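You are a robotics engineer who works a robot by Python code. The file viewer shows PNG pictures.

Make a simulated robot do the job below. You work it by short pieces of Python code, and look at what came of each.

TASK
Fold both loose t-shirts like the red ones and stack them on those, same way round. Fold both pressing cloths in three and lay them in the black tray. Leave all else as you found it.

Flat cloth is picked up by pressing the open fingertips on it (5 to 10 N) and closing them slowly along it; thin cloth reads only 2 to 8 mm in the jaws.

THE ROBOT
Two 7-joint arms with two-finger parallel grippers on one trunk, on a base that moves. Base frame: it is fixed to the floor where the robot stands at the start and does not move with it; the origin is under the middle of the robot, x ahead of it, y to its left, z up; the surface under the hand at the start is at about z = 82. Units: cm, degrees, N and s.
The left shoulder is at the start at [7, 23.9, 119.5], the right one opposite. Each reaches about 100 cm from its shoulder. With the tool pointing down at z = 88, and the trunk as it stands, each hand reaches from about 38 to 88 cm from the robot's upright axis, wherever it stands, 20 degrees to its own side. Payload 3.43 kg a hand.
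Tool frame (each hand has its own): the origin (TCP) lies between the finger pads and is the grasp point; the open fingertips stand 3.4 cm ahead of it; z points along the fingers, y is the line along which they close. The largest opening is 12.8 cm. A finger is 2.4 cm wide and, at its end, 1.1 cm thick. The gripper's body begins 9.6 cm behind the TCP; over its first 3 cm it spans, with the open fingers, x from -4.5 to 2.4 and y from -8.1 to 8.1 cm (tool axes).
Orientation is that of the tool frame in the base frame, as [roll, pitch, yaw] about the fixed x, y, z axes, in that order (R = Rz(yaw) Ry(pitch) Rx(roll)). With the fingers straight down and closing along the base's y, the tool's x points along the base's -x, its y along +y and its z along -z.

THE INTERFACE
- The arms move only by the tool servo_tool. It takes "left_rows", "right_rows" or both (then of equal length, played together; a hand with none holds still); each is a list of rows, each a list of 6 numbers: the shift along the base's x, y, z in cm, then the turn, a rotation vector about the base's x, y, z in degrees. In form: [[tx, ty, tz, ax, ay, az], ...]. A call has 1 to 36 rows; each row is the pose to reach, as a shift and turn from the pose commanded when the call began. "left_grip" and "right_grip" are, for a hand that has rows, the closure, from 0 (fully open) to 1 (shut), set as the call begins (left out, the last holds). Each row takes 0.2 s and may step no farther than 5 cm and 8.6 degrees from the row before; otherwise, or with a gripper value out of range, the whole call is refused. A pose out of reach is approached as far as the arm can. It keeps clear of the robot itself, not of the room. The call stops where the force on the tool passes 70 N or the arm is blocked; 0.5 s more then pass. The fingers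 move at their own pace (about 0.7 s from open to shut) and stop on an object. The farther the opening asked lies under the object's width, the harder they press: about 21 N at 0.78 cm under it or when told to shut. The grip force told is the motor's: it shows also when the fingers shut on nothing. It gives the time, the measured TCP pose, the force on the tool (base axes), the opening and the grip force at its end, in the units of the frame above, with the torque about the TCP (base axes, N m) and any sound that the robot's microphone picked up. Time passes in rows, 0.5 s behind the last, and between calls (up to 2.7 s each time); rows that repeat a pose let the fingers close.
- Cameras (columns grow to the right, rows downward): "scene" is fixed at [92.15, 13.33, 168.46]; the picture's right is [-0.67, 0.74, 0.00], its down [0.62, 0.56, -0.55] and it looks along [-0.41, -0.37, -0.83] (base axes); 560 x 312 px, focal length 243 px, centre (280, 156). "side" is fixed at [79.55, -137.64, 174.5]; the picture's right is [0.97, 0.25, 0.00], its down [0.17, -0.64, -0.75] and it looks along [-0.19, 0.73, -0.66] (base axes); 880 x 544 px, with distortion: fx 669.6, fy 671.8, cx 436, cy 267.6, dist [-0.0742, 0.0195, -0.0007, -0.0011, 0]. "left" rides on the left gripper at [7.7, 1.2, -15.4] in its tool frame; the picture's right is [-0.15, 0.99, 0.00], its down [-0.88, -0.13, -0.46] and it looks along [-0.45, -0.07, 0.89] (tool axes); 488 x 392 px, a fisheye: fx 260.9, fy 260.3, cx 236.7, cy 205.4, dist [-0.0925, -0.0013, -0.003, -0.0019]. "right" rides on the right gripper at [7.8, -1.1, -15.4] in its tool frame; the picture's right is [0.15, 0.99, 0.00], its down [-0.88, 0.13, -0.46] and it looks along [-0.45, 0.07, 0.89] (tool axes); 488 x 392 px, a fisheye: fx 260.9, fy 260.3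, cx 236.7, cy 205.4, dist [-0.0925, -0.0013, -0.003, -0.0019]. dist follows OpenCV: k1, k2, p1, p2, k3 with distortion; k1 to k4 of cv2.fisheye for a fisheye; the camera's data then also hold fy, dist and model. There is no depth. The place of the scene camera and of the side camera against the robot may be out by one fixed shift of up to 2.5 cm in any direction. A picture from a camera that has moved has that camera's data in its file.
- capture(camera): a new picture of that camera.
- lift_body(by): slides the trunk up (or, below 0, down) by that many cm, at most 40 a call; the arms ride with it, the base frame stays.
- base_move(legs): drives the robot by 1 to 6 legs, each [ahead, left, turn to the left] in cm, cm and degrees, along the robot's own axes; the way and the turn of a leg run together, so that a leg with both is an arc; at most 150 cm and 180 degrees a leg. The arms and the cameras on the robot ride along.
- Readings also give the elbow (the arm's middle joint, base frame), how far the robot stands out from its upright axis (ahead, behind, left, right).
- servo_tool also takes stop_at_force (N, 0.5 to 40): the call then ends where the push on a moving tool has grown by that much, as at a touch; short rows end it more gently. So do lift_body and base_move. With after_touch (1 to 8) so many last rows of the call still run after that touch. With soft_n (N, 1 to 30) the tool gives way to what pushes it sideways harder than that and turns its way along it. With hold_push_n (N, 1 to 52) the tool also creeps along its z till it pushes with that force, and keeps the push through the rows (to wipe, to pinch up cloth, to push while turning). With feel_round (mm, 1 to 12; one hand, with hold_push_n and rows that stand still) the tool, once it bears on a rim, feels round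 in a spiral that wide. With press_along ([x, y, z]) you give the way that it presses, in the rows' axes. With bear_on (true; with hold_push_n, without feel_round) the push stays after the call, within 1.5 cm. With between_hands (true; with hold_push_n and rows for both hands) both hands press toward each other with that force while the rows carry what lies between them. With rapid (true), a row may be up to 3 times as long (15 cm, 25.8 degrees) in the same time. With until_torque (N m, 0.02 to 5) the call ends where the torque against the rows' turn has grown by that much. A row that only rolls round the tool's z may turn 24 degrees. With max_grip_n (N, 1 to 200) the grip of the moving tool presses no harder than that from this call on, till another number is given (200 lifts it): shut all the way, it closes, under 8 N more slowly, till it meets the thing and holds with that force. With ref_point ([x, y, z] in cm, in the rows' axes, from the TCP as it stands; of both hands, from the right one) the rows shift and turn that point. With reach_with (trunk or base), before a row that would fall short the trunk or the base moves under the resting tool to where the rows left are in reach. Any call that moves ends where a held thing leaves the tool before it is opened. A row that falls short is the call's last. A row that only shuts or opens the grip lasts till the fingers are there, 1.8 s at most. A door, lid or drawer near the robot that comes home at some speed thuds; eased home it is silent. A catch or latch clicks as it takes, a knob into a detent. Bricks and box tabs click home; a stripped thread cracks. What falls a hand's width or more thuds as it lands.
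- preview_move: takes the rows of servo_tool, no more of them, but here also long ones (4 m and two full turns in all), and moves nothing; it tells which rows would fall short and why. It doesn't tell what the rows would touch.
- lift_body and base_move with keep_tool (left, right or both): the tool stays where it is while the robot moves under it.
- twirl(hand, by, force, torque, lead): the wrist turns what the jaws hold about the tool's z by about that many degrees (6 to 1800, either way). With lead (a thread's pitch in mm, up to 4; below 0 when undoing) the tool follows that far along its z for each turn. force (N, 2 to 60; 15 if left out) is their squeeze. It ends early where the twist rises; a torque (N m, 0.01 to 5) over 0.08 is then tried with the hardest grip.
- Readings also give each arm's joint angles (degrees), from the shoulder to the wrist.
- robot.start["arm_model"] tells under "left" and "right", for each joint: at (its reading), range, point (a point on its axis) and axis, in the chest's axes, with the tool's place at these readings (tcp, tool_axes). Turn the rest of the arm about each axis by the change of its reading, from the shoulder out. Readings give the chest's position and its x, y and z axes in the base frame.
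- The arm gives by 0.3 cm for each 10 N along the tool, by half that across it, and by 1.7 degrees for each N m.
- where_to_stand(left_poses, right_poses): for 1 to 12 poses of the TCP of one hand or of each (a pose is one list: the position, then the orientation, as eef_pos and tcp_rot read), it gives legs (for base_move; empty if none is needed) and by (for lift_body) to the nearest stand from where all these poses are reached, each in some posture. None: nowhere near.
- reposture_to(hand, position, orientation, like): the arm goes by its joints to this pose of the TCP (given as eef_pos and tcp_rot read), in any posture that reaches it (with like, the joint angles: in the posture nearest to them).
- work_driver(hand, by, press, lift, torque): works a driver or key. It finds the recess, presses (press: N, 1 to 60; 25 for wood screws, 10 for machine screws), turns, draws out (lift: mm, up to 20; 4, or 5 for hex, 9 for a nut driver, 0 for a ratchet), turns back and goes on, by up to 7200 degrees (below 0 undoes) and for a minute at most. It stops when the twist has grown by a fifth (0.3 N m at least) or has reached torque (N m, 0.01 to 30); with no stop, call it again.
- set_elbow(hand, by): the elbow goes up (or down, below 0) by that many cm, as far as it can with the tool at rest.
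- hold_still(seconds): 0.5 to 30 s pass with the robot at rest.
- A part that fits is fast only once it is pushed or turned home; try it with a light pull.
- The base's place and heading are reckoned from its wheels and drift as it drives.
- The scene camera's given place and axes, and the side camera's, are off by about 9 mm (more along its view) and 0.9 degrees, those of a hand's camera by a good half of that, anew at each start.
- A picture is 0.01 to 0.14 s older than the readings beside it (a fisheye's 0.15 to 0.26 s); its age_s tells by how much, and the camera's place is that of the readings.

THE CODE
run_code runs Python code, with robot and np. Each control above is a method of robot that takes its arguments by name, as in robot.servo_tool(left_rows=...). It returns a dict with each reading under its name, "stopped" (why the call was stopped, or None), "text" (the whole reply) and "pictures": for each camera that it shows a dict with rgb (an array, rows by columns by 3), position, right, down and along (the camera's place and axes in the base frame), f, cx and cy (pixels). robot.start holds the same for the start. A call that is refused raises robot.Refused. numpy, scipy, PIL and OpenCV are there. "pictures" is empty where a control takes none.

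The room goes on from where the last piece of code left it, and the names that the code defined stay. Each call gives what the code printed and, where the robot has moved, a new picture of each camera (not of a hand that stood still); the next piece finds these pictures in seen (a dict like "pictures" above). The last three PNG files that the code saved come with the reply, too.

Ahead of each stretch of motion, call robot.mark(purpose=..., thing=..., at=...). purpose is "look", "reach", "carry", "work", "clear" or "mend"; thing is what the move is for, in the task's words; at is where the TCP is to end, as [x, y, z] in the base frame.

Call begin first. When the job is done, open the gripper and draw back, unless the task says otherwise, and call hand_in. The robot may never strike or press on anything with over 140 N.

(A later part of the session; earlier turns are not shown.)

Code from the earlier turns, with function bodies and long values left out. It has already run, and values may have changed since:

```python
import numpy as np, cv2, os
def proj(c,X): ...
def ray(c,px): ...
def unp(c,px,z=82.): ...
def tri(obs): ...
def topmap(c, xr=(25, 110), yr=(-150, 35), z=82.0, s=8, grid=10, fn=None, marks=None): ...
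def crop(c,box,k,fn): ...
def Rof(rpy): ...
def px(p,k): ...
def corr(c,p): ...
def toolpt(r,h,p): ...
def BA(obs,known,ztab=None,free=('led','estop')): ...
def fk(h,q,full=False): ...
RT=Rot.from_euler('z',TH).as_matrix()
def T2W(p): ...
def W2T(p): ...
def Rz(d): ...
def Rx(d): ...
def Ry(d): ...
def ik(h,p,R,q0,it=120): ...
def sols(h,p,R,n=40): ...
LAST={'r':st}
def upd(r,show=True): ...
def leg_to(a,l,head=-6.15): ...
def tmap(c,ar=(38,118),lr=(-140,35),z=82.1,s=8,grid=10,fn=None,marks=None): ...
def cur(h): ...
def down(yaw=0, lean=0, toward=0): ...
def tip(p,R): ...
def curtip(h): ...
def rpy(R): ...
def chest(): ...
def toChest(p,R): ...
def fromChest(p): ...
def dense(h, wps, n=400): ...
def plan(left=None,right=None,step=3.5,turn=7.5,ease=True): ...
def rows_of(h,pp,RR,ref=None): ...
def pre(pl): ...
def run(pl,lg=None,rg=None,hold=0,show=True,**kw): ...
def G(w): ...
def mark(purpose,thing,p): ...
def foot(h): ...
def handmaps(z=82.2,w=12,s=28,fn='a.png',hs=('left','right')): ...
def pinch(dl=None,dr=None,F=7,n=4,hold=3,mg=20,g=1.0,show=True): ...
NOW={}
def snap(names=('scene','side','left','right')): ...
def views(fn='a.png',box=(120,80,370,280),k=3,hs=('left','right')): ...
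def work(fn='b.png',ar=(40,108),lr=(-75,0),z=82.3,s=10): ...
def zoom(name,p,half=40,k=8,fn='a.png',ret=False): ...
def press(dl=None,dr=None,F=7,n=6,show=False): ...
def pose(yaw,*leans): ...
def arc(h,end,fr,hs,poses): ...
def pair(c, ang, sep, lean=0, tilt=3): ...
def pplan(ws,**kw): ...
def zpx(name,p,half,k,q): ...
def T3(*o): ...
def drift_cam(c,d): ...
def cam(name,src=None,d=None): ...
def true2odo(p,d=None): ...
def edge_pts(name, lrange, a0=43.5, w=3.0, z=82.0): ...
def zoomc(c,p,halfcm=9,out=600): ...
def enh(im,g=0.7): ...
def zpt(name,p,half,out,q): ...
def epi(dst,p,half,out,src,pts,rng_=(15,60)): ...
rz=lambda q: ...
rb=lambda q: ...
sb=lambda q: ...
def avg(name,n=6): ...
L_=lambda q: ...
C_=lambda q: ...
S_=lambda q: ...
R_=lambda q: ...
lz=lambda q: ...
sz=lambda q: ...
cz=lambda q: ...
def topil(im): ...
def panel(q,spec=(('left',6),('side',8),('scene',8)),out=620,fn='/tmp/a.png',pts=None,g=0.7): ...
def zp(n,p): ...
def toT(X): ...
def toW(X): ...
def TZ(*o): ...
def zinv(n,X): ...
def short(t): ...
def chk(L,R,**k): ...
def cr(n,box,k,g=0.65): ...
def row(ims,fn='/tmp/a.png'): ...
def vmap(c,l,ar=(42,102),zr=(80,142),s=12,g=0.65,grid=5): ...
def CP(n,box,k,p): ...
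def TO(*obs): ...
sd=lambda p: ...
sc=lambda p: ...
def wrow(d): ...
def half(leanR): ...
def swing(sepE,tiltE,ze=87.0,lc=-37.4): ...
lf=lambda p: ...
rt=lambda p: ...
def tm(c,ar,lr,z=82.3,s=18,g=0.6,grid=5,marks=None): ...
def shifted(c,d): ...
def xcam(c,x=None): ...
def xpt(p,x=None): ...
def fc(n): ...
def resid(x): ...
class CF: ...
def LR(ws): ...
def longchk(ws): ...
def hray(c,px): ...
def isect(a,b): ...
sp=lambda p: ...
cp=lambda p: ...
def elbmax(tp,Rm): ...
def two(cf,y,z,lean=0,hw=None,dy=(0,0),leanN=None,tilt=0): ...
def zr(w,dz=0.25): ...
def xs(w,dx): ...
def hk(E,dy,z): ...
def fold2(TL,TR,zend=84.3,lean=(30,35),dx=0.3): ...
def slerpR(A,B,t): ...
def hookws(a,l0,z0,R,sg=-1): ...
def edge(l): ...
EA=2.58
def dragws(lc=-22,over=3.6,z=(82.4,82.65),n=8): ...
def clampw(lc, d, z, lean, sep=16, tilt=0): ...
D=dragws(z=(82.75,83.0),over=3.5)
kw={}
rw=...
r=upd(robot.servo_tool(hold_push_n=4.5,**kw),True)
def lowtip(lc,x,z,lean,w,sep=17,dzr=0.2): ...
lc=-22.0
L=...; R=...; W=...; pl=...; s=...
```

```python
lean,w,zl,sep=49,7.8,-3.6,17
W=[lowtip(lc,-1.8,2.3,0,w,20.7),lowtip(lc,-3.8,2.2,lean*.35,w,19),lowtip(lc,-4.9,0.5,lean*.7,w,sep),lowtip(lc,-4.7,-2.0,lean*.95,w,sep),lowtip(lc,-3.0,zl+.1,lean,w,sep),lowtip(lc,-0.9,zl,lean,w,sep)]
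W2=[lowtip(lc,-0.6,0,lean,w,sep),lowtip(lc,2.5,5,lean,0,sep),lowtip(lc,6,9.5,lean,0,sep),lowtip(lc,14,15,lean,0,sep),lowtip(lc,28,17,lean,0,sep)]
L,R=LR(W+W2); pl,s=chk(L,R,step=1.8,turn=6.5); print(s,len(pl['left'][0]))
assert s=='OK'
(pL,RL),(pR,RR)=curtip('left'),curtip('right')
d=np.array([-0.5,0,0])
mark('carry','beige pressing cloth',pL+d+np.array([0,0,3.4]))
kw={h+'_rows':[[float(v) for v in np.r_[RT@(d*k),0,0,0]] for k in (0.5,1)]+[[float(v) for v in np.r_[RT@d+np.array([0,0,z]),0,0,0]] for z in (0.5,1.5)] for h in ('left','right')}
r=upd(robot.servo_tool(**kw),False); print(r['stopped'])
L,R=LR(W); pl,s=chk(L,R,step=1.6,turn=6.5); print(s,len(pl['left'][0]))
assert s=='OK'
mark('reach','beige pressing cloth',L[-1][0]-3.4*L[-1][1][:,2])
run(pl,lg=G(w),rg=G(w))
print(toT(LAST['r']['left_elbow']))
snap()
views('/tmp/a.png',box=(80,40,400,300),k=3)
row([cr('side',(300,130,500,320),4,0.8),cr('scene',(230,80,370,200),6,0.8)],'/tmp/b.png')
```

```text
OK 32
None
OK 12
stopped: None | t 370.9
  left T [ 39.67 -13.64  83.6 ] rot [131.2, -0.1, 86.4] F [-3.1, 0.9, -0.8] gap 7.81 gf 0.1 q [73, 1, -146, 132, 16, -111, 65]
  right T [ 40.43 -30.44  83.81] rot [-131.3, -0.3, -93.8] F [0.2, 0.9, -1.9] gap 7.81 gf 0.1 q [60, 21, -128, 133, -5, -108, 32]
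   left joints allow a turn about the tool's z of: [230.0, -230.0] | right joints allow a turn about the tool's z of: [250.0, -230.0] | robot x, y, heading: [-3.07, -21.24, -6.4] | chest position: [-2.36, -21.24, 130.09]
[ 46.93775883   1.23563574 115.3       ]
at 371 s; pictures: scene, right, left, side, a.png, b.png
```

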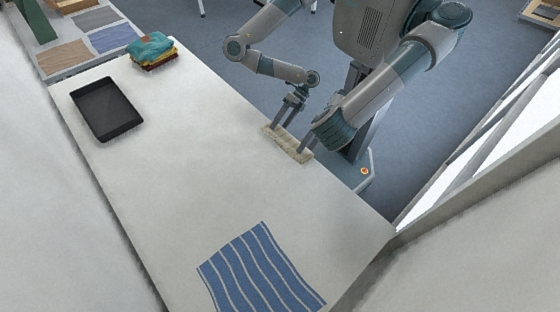

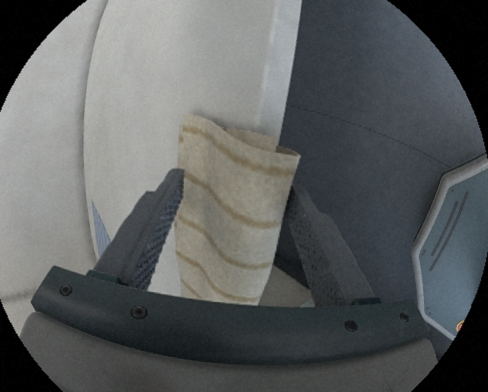

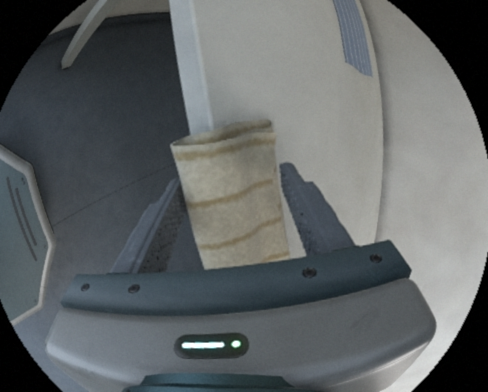

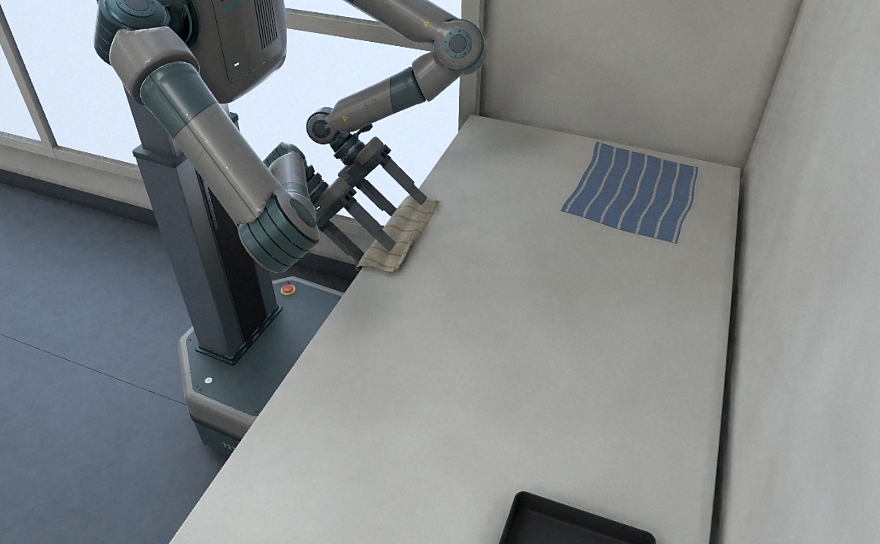

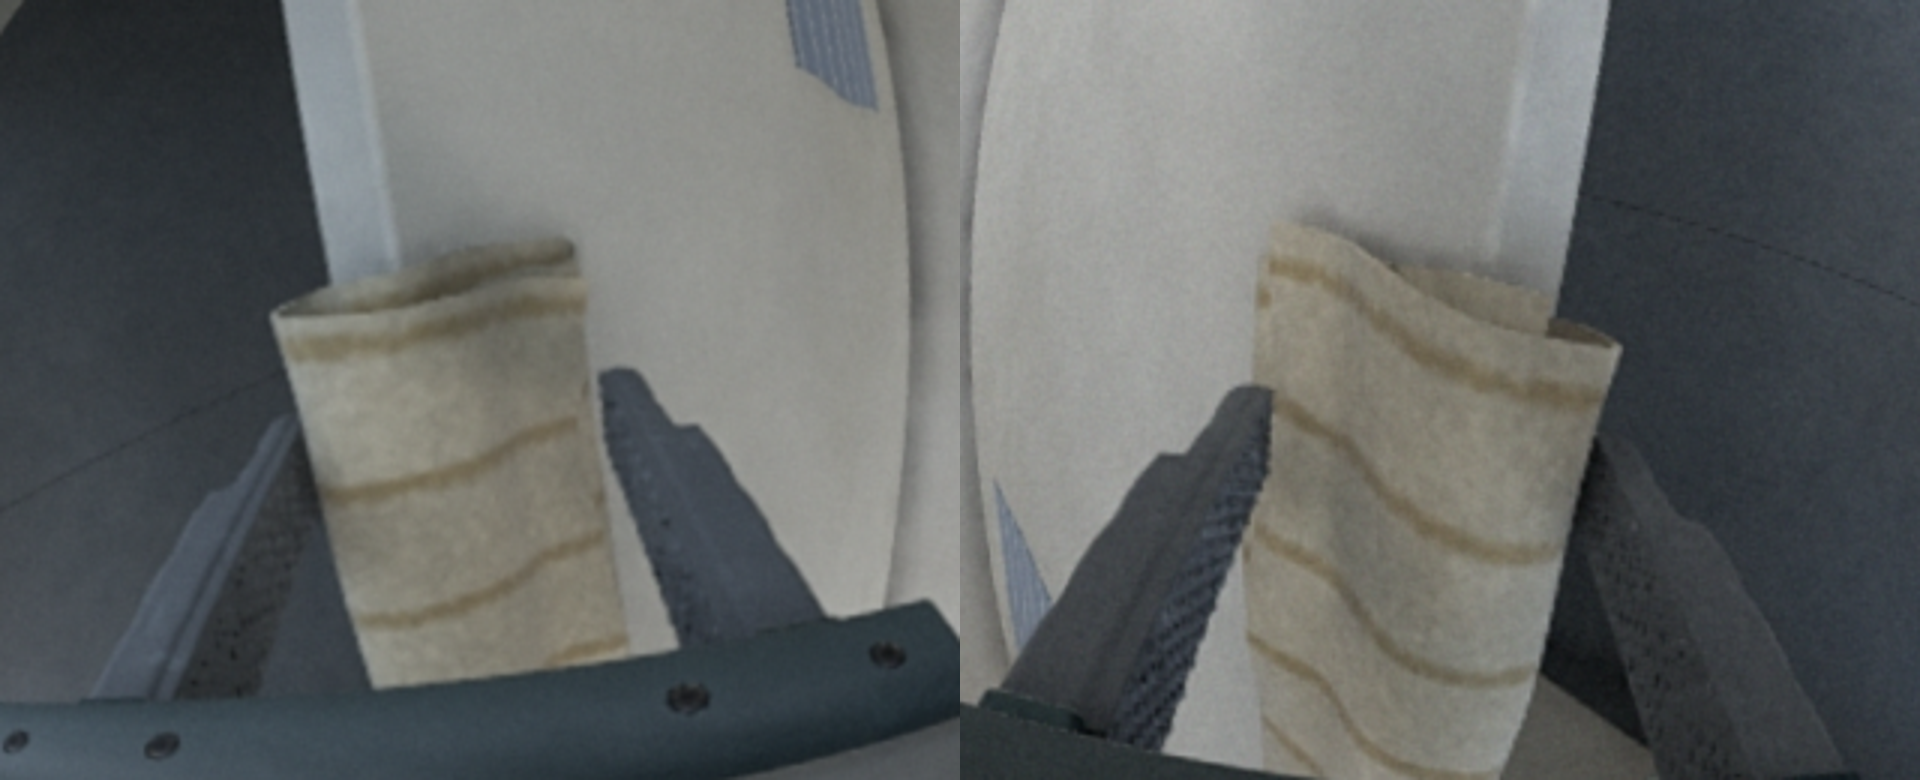

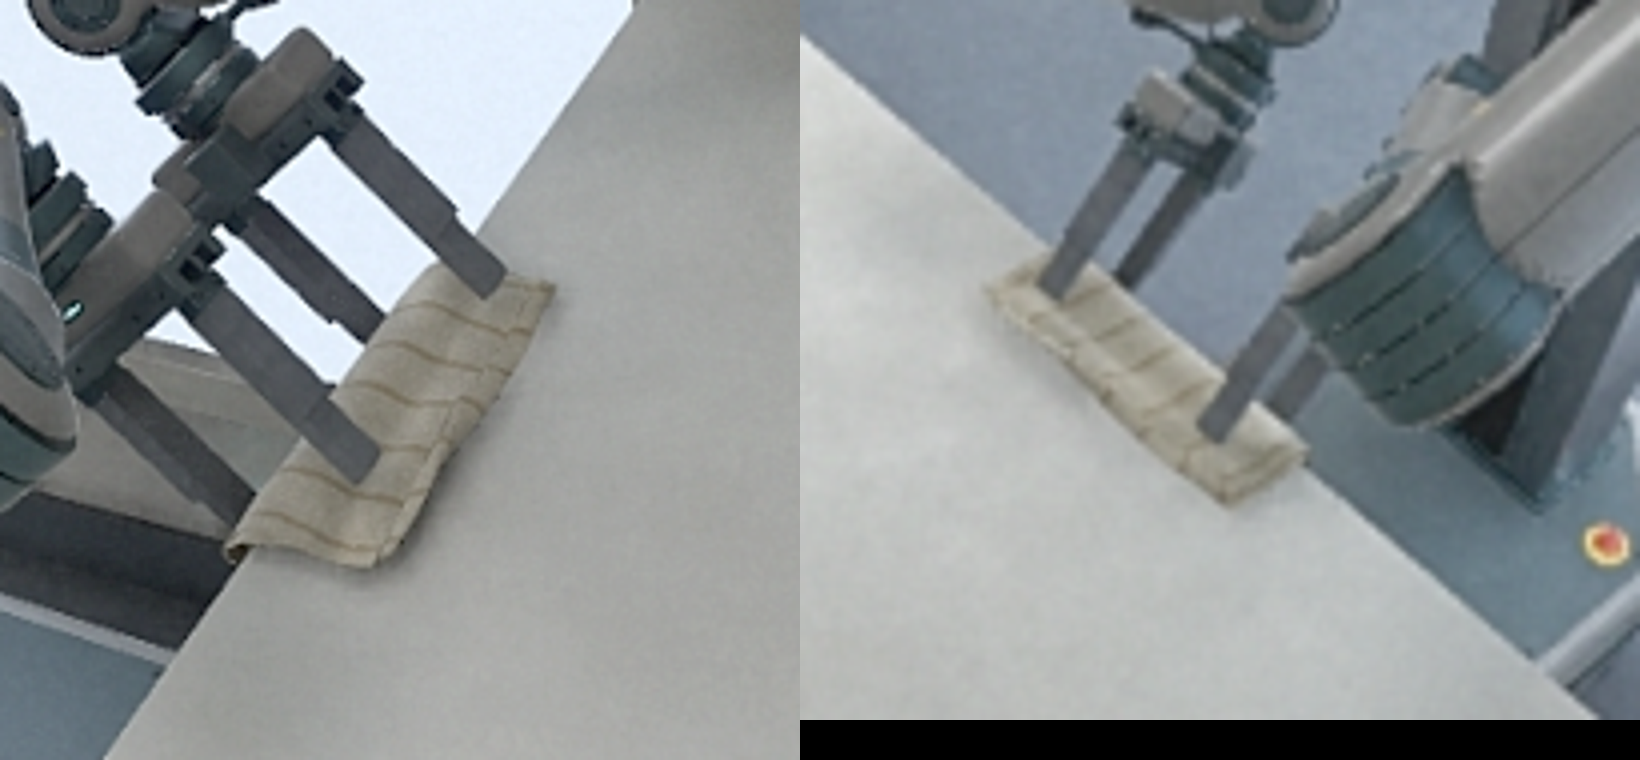

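```python
W=[lowtip(lc,-0.6,-2.0,lean,w,sep),lowtip(lc,-0.45,0.1,lean,w,sep)]
L,R=LR(W); pl,s=chk(L,R,step=1.1); print(s,len(pl['left'][0]))
assert s=='OK'
mark('reach','beige pressing cloth',L[-1][0]-3.4*L[-1][1][:,2])
r=run(pl,show=False); print(r['stopped'])
z6=[[0.]*6]
r=upd(robot.servo_tool(left_rows=z6,right_rows=z6,left_grip=1,right_grip=1,max_grip_n=20),True)
snap()
views('/tmp/a.png',box=(80,40,400,300),k=3)
row([cr('side',(300,130,500,320),4,0.8),cr('scene',(230,80,370,200),6,0.8)],'/tmp/b.png')
```

```text
OK 5
None
stopped: None | t 373.3
  left T [ 40.06 -13.5   87.24] rot [131.1, 0.1, 86.4] F [-2.7, 0.7, -0.9] gap 0.33 gf 20.6 q [77, 2, -143, 136, 18, -113, 64]
  right T [ 40.84 -30.53  87.47] rot [-130.9, 0.0, -93.2] F [0.7, 1.0, -1.5] gap 0.38 gf 20.9 q [60, 23, -123, 138, -4, -111, 26]
   left joints allow a turn about the tool's z of: [240.0, -120.0] | right joints allow a turn about the tool's z of: [250.0, -230.0] | robot x, y, heading: [-3.07, -21.24, -6.4] | chest position: [-2.35, -21.24, 130.08]
at 373 s; pictures: scene, right, left, side, a.png, b.png
```

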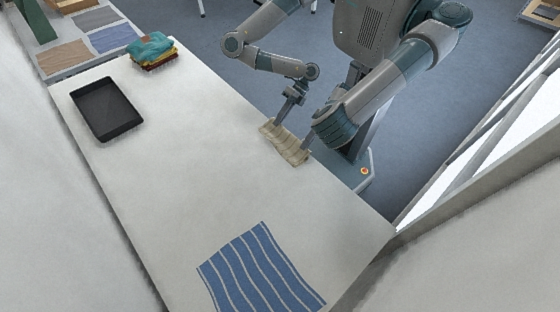

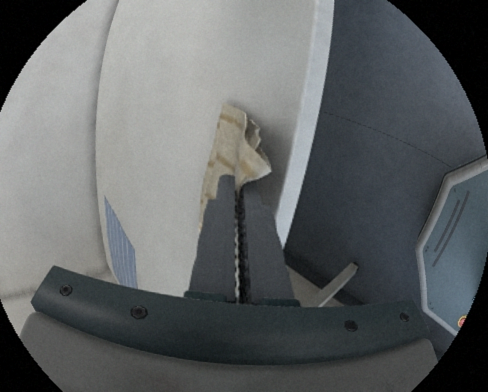

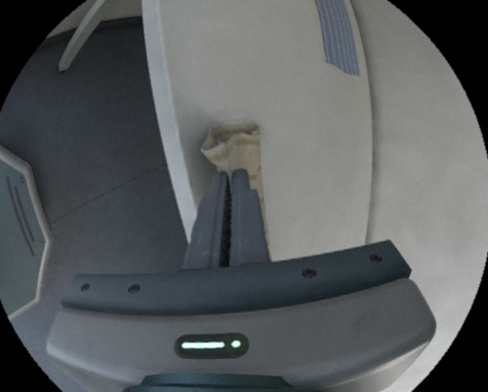

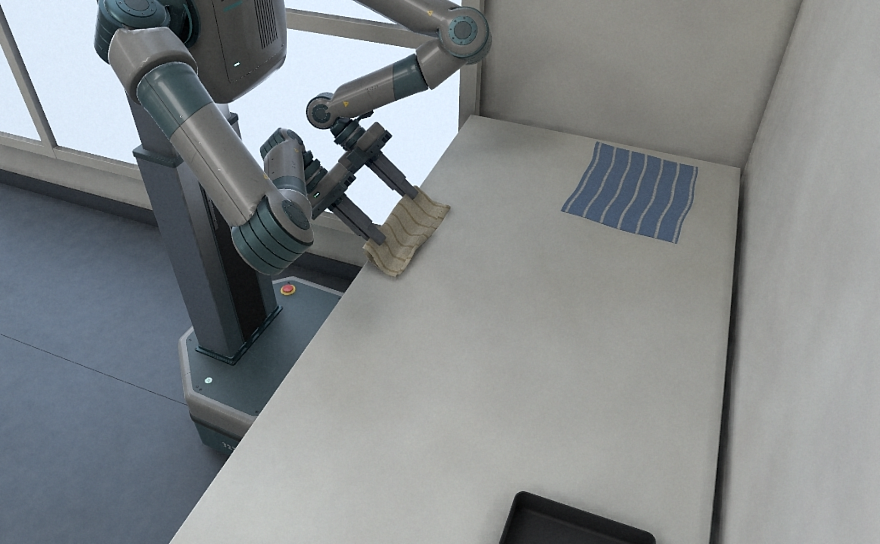

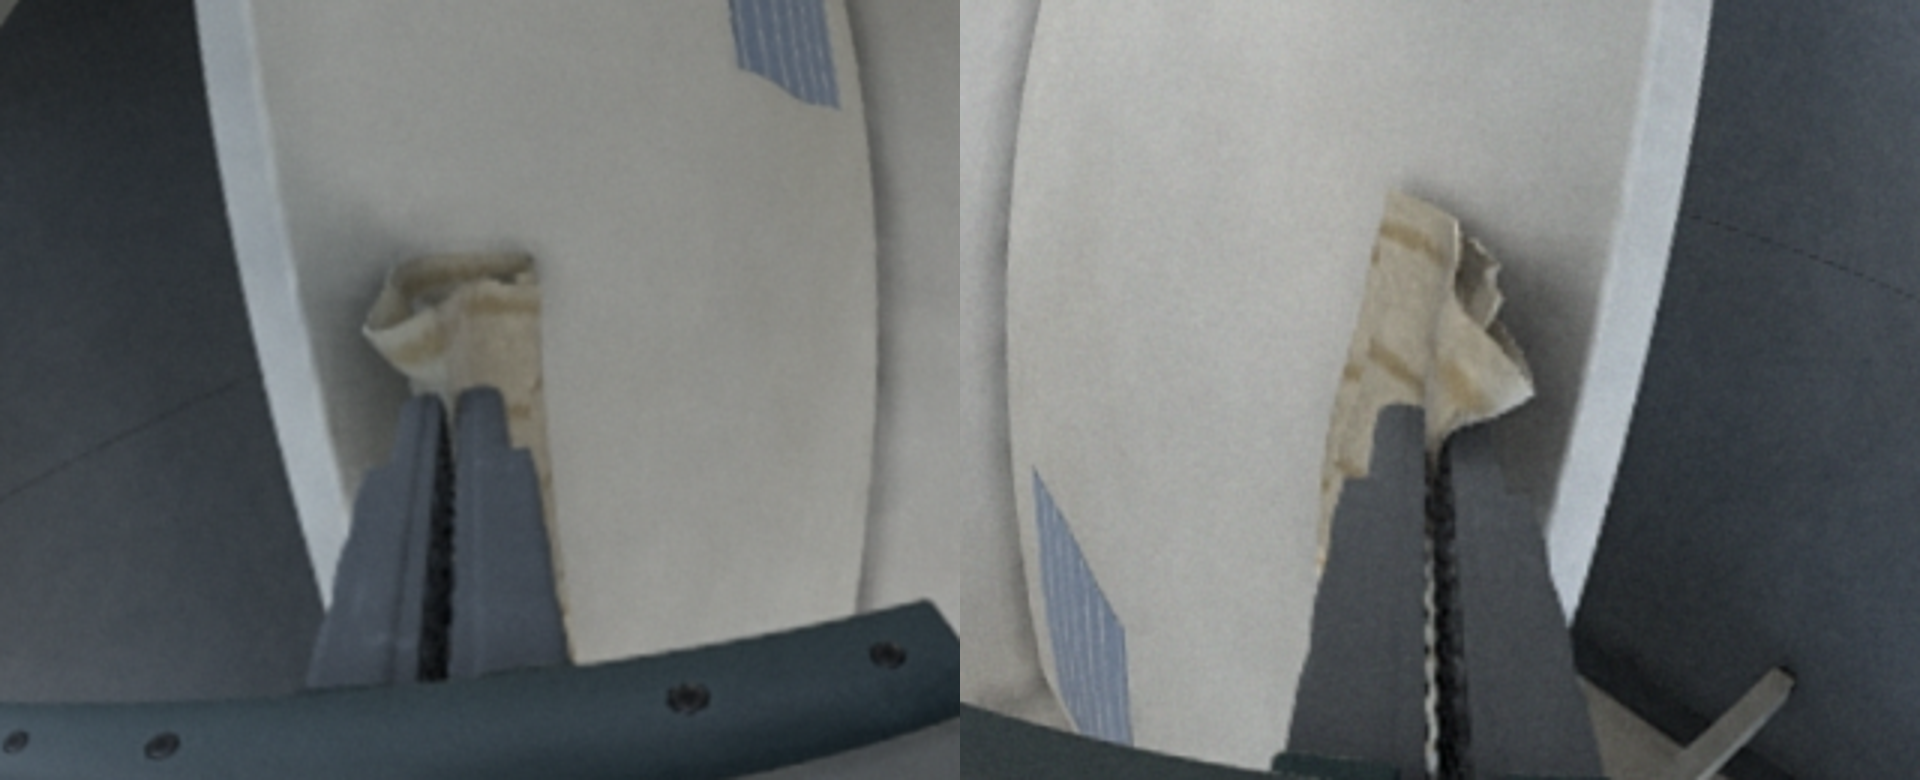

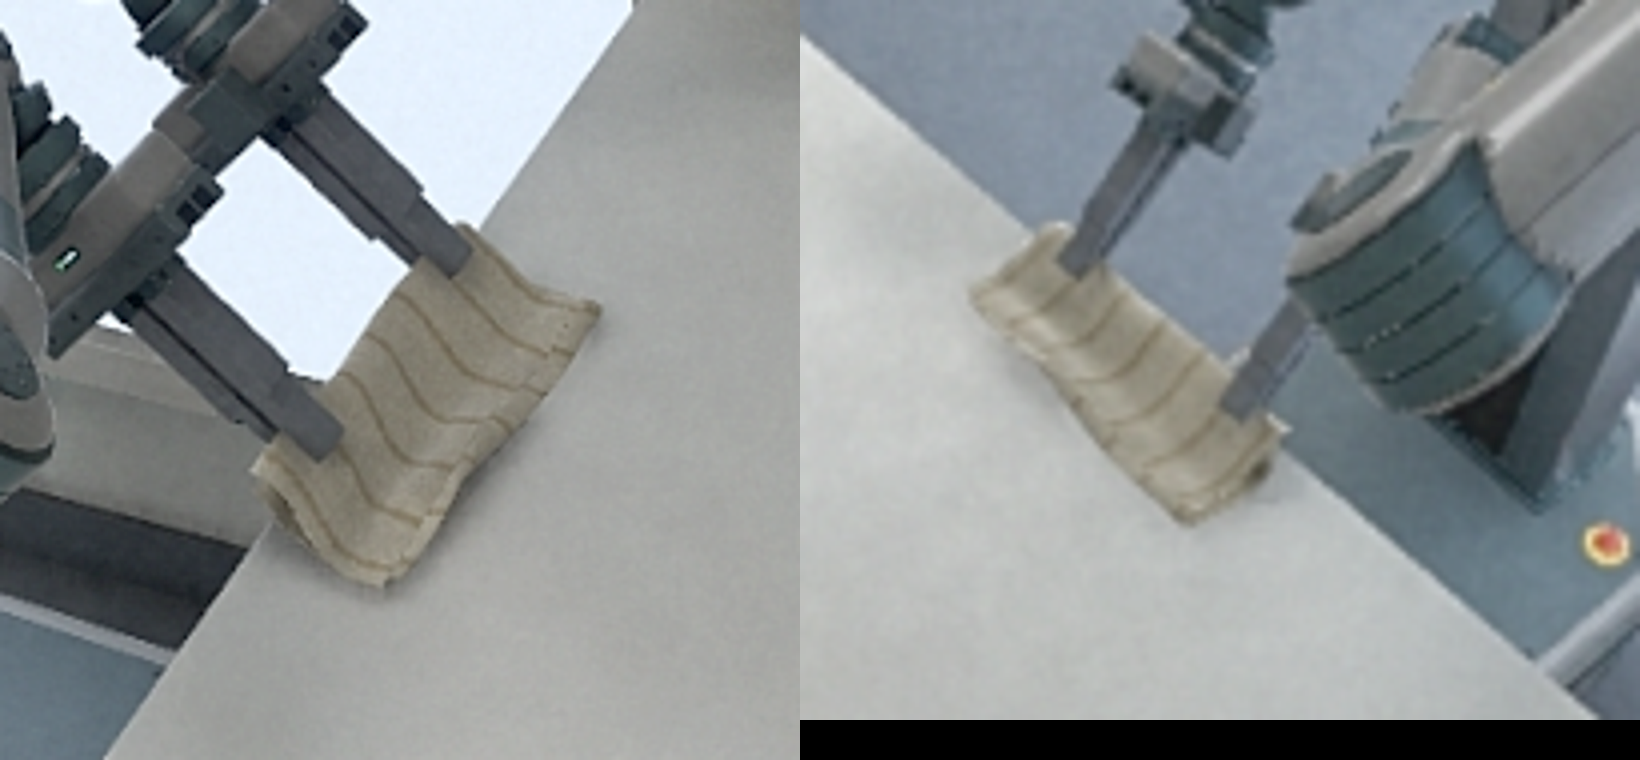

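```python
W=[lowtip(lc,2.8,5.5,lean,0,sep),lowtip(lc,6,9.5,lean,0,sep),lowtip(lc,14,13.5,lean,0,sep),lowtip(lc,30,15,lean,0,sep)]
L,R=LR(W); pl,s=chk(L,R,step=2.2); print(s,len(pl['left'][0]))
assert s=='OK'
mark('carry','beige pressing cloth',L[-1][0]-3.4*L[-1][1][:,2])
run(pl,lg=1,rg=1,max_grip_n=200)
print(toT(LAST['r']['left_elbow']),toT(LAST['r']['right_elbow']))
snap()
views('/tmp/a.png',box=(80,40,400,300),k=3)
row([cr('side',(420,120,620,310),4,0.8),cr('scene',(150,110,290,230),6,0.8)],'/tmp/b.png')
```

```text
OK 16
stopped: None | t 377.0
  left T [ 67.96 -12.24  99.25] rot [130.7, -0.4, 86.4] F [-2.9, 0.3, -1.0] gap 0.33 gf 21.5 q [98, 20, -126, 113, 31, -73, 29]
  right T [ 68.68 -29.24  99.39] rot [-130.7, 0.2, -93.7] F [1.0, 1.0, -2.0] gap 0.38 gf 20.9 q [81, 27, -103, 112, 25, -77, 6]
   left joints allow a turn about the tool's z of: [220.0, -240.0] | right joints allow a turn about the tool's z of: [250.0, -220.0] | robot x, y, heading: [-3.06, -21.24, -6.4] | chest position: [-2.2, -21.22, 130.32]
[ 47.68953196  14.79420635 134.        ] [ 45.14726697 -62.42254629 123.4       ]
at 377 s; pictures: scene, right, left, side, a.png, b.png
```

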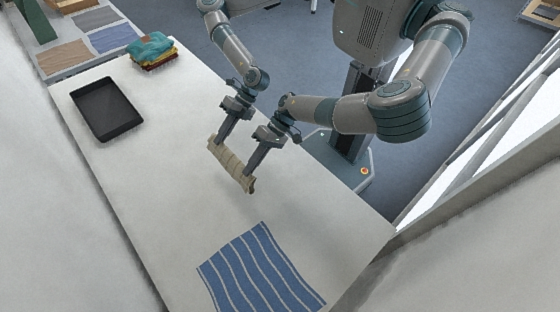

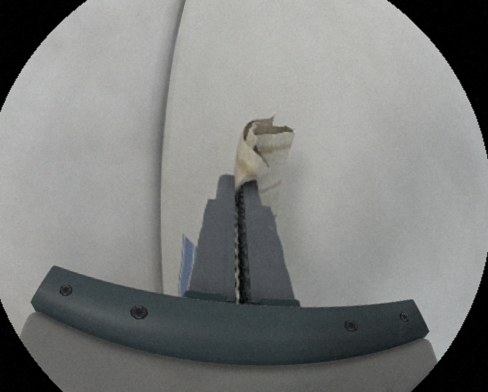

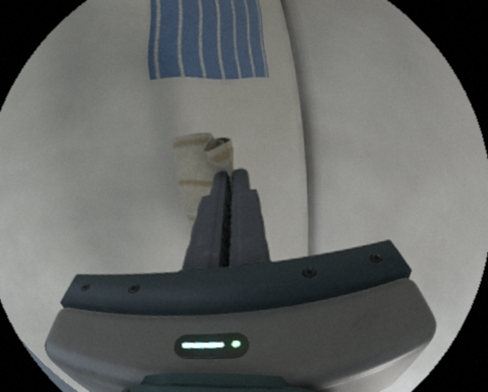

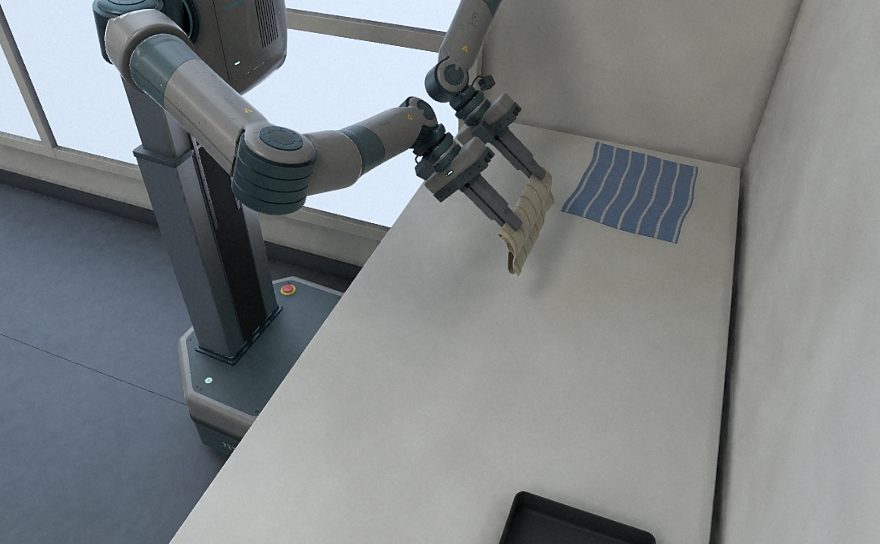

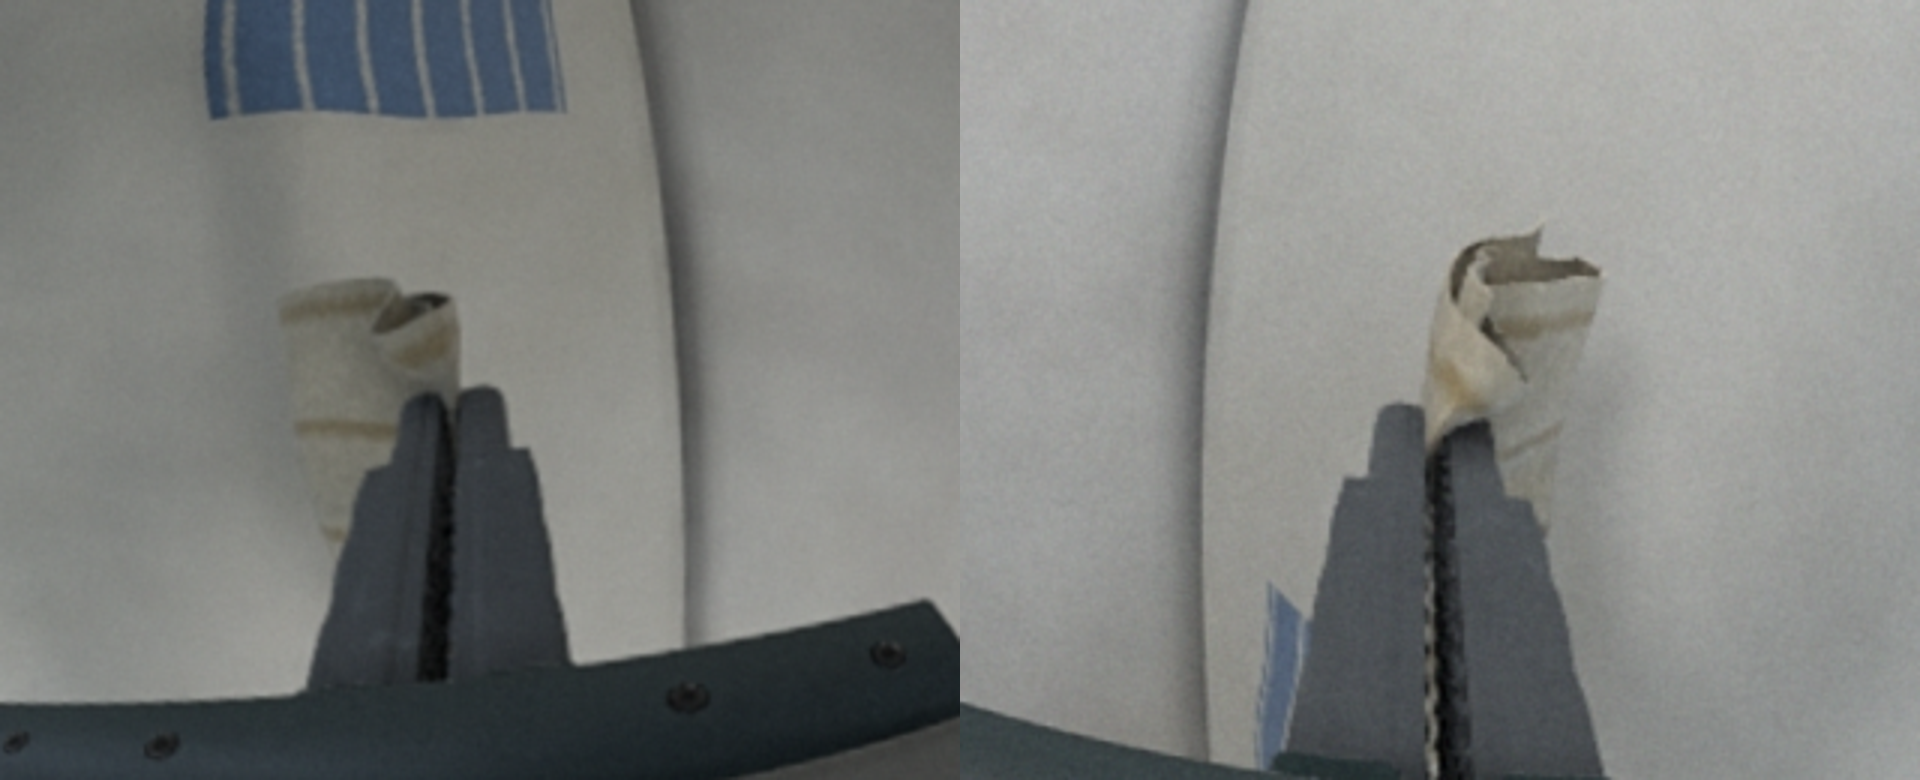

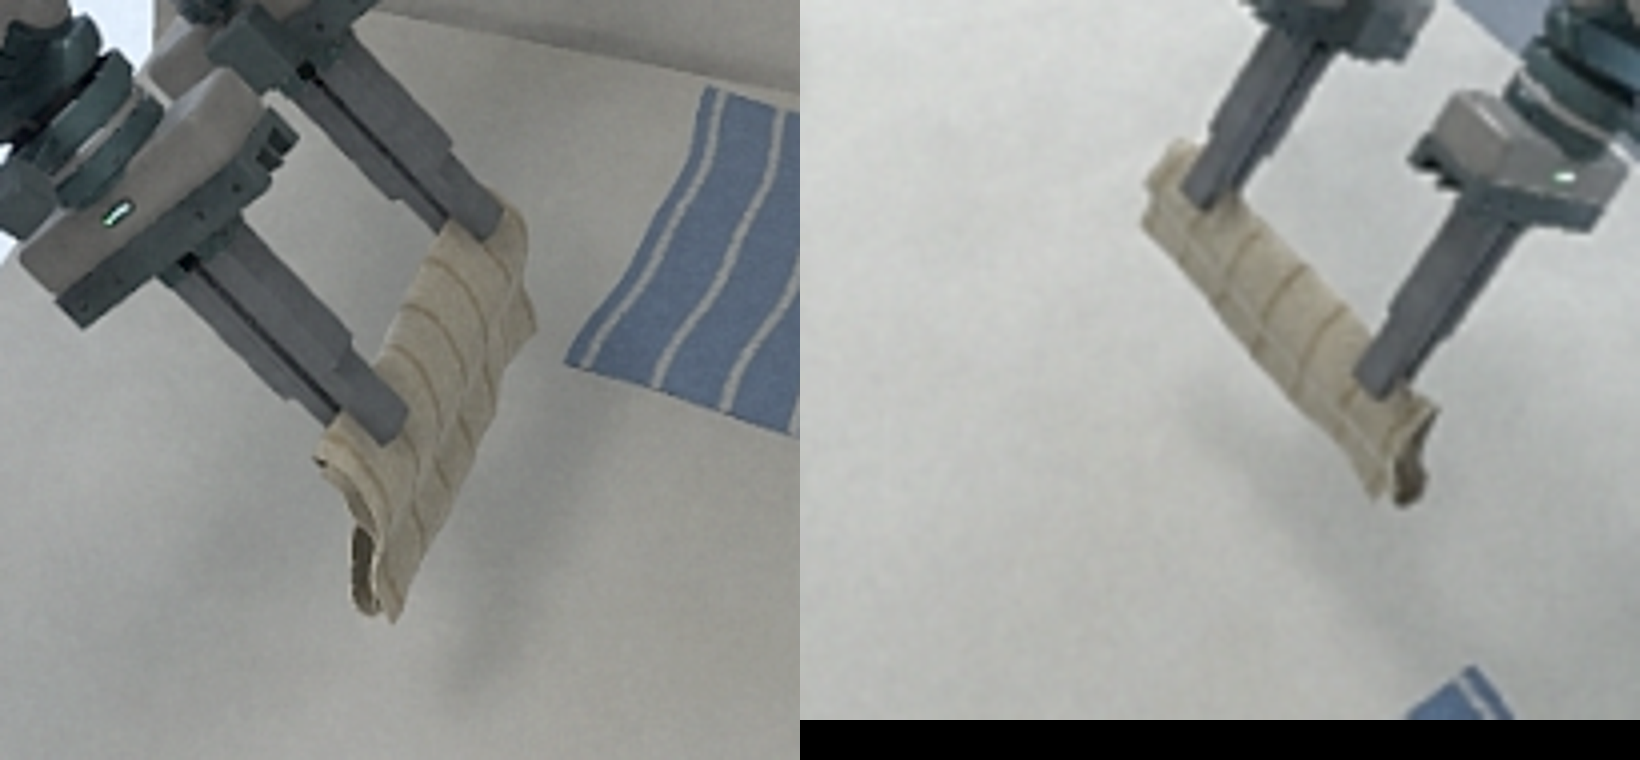

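```python
BL0={k:dict(v) for k,v in NOW.items()}
tm(cam('left'),(66,108),(-10,36),z=82.1,s=18,g=0.7).save('/tmp/a.png')
print(curtip('right')[0],curtip('left')[0])
try:
    print(TO(CP('right',(80,40),3,(640,270)),CP('side',(420,120),4,(370,612))))
except Exception as e: print(e)
```

```text
[ 71.25283035 -29.12278481  97.17287893] [ 70.53679087 -12.10936583  97.03291946]
(array([ 73.1, -33.4,  89.3]), [[-0.5, 0.2], [-0.2, 0.2]])
at 377 s; pictures: a.png
```

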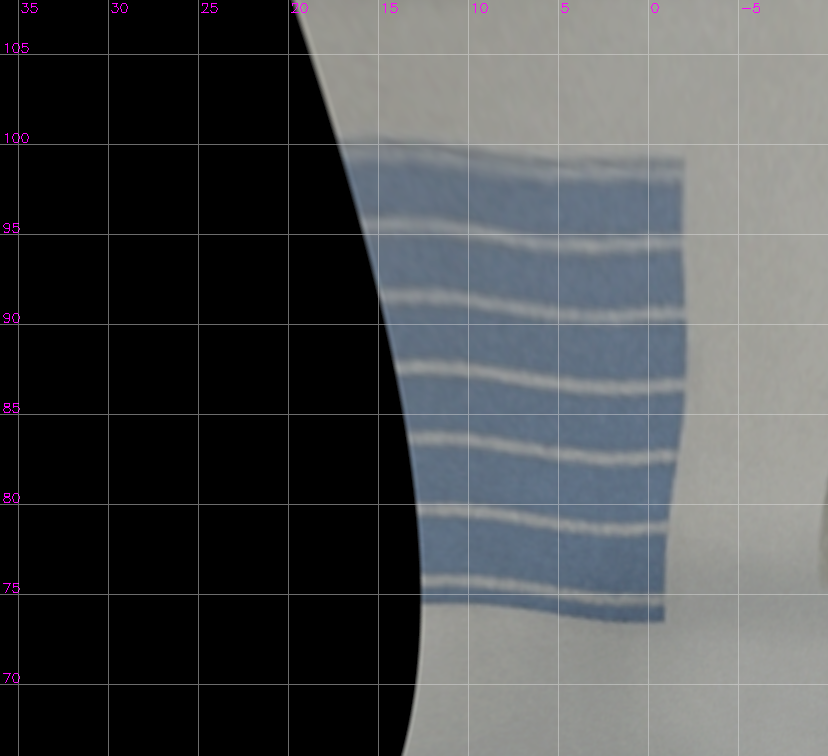

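```python
leg=leg_to(18,-88,-6.4); print(leg)
mark('carry','beige pressing cloth',(86.8,-78.8,99.3))
r=upd(robot.base_move(legs=[leg]))
snap()
print(curtip('left')[0],curtip('right')[0])
row([tm(cam('left'),(80,114),(-114,-66),z=86.5,s=18,g=0.5),tm(cam('right'),(80,114),(-114,-66),z=86.5,s=18,g=0.5)],'/tmp/a.png')
```

```text
[19.057129582599995, -66.4718972007768, 0.0]
stopped: None | t 380.9
  left T [ 86.48 -76.94  99.24] rot [130.7, -0.3, 87.9] F [-2.1, 0.7, -1.3] gap 0.33 gf 20.9 q [98, 20, -126, 113, 31, -73, 29]
  right T [ 87.65 -93.93  99.42] rot [-130.7, 0.1, -92.2] F [1.1, 0.6, -1.2] gap 0.38 gf 20.9 q [81, 27, -103, 112, 25, -77, 6]
   robot x, y, heading: [8.79, -89.47, -5.2] | chest position: [9.35, -89.4, 130.33]
[ 89.05061245 -76.74438229  97.02289582] [ 90.21866048 -93.74934361  97.2028688 ]
at 381 s; pictures: scene, right, left, side, a.png
```

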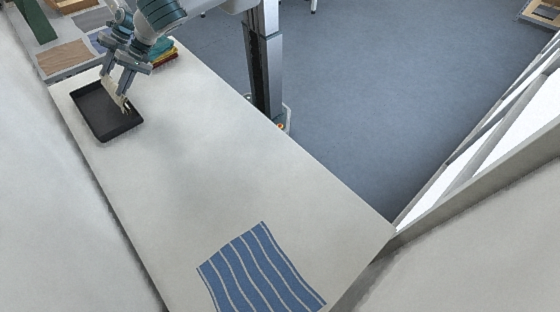

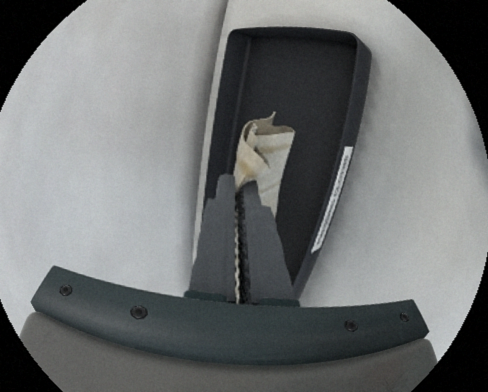

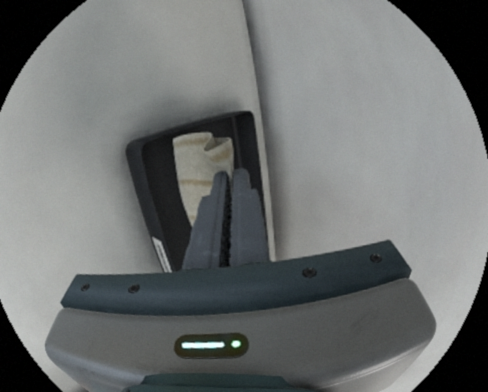

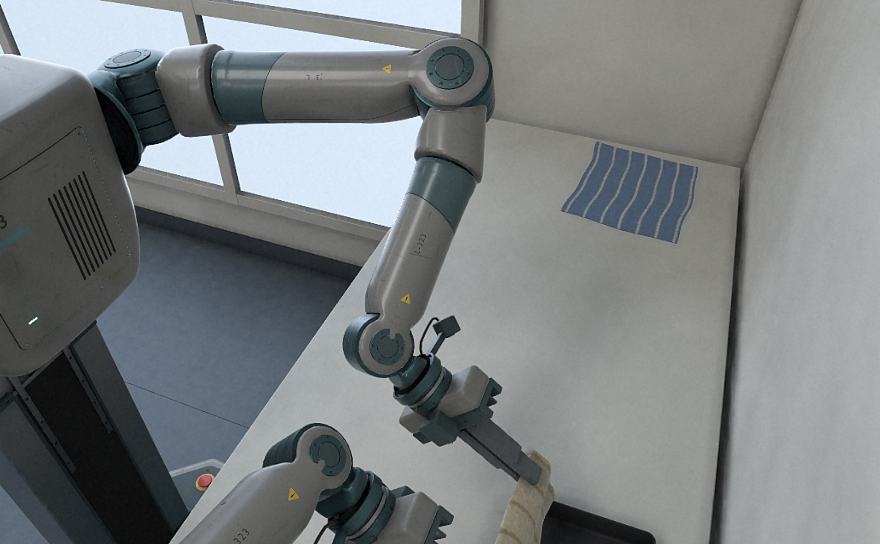

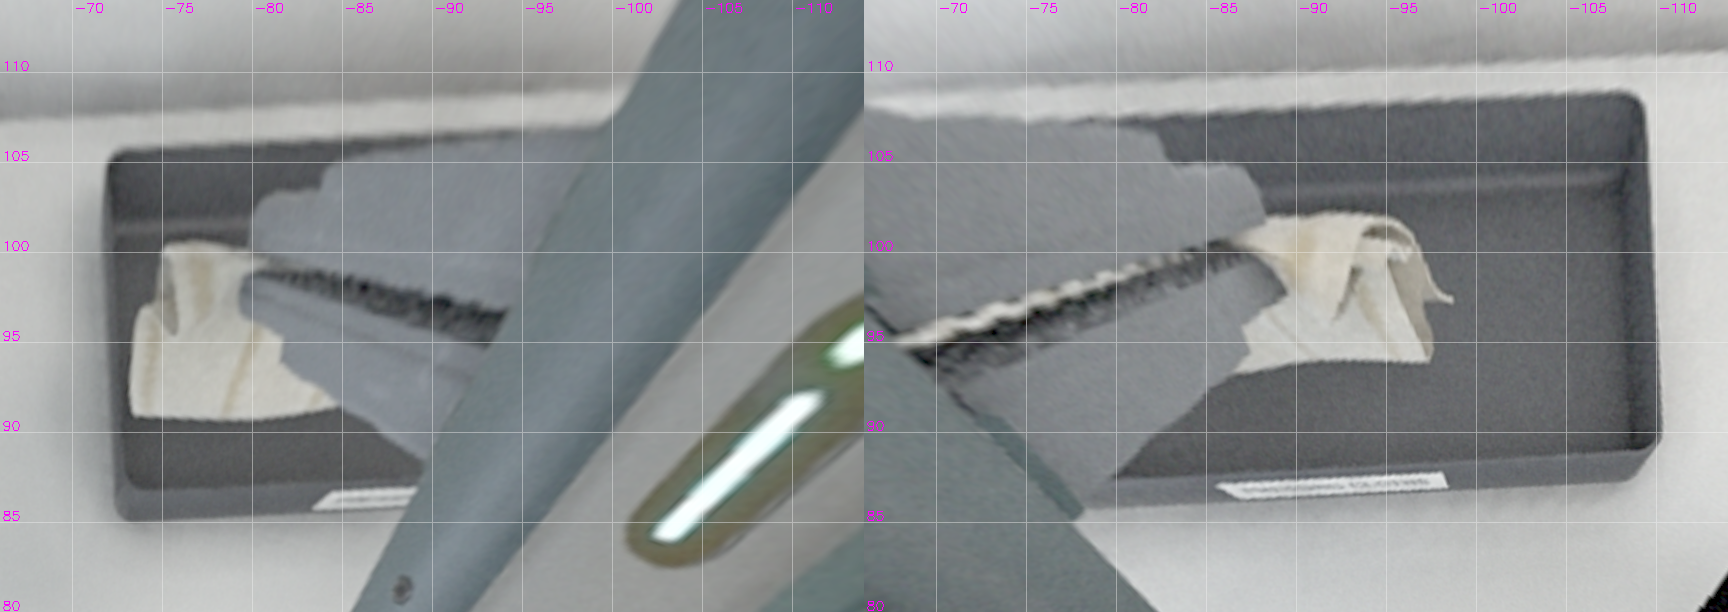

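```python
TC=np.array([97.7,-91.0]); TA=4.0
def trayw(x,z,lean,y=0,sp=17.03,dzr=0.2):
    M=Rz(TA)[:2,:2]; c=np.r_[TC+M@np.array([x,y]),z]
    return zr(pair(c,90+TA,sp,lean,0),dzr)
W=[trayw(-1.5,96,47,y=0.8),trayw(4.0,92.8,45),trayw(4.3,90.4,44),trayw(1.6,88.8,41),trayw(-1.1,86.5,37),trayw(-2.7,84.05,33)]
L,R=LR(W); pl,s=chk(L,R,step=1.5); print(s,len(pl['left'][0]))
assert s=='OK'
mark('carry','beige pressing cloth',L[-1][0]-3.4*L[-1][1][:,2])
run(pl)
snap()
views('/tmp/a.png',box=(80,20,400,300),k=3)
row([tm(cam('left'),(82,112),(-100,-68),z=82.8,s=24,g=0.55),tm(cam('right'),(82,112),(-114,-82),z=82.8,s=24,g=0.55)],'/tmp/b.png')
row([cr('scene',(50,40,170,150),7,0.7)],'/tmp/c.png')
```

```text
OK 19
stopped: None | t 385.4
  left T [ 92.61 -82.95  86.93] rot [146.9, -0.3, 87.9] F [-1.5, -0.1, -0.3] gap 0.33 gf 21.2 q [87, 9, -125, 82, 51, -53, 10]
  right T [ 93.87 -99.93  87.02] rot [-147.0, 0.2, -92.1] F [0.6, 1.2, -0.1] gap 0.38 gf 20.8 q [77, 27, -106, 87, 43, -56, -12]
   left joints allow a turn about the tool's z of: [190.0, -240.0] | right joints allow a turn about the tool's z of: [260.0, -190.0] | robot x, y, heading: [8.79, -89.48, -5.2] | chest position: [9.44, -89.56, 130.42]
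at 385 s; pictures: scene, right, left, side, a.png, b.png, c.png
```

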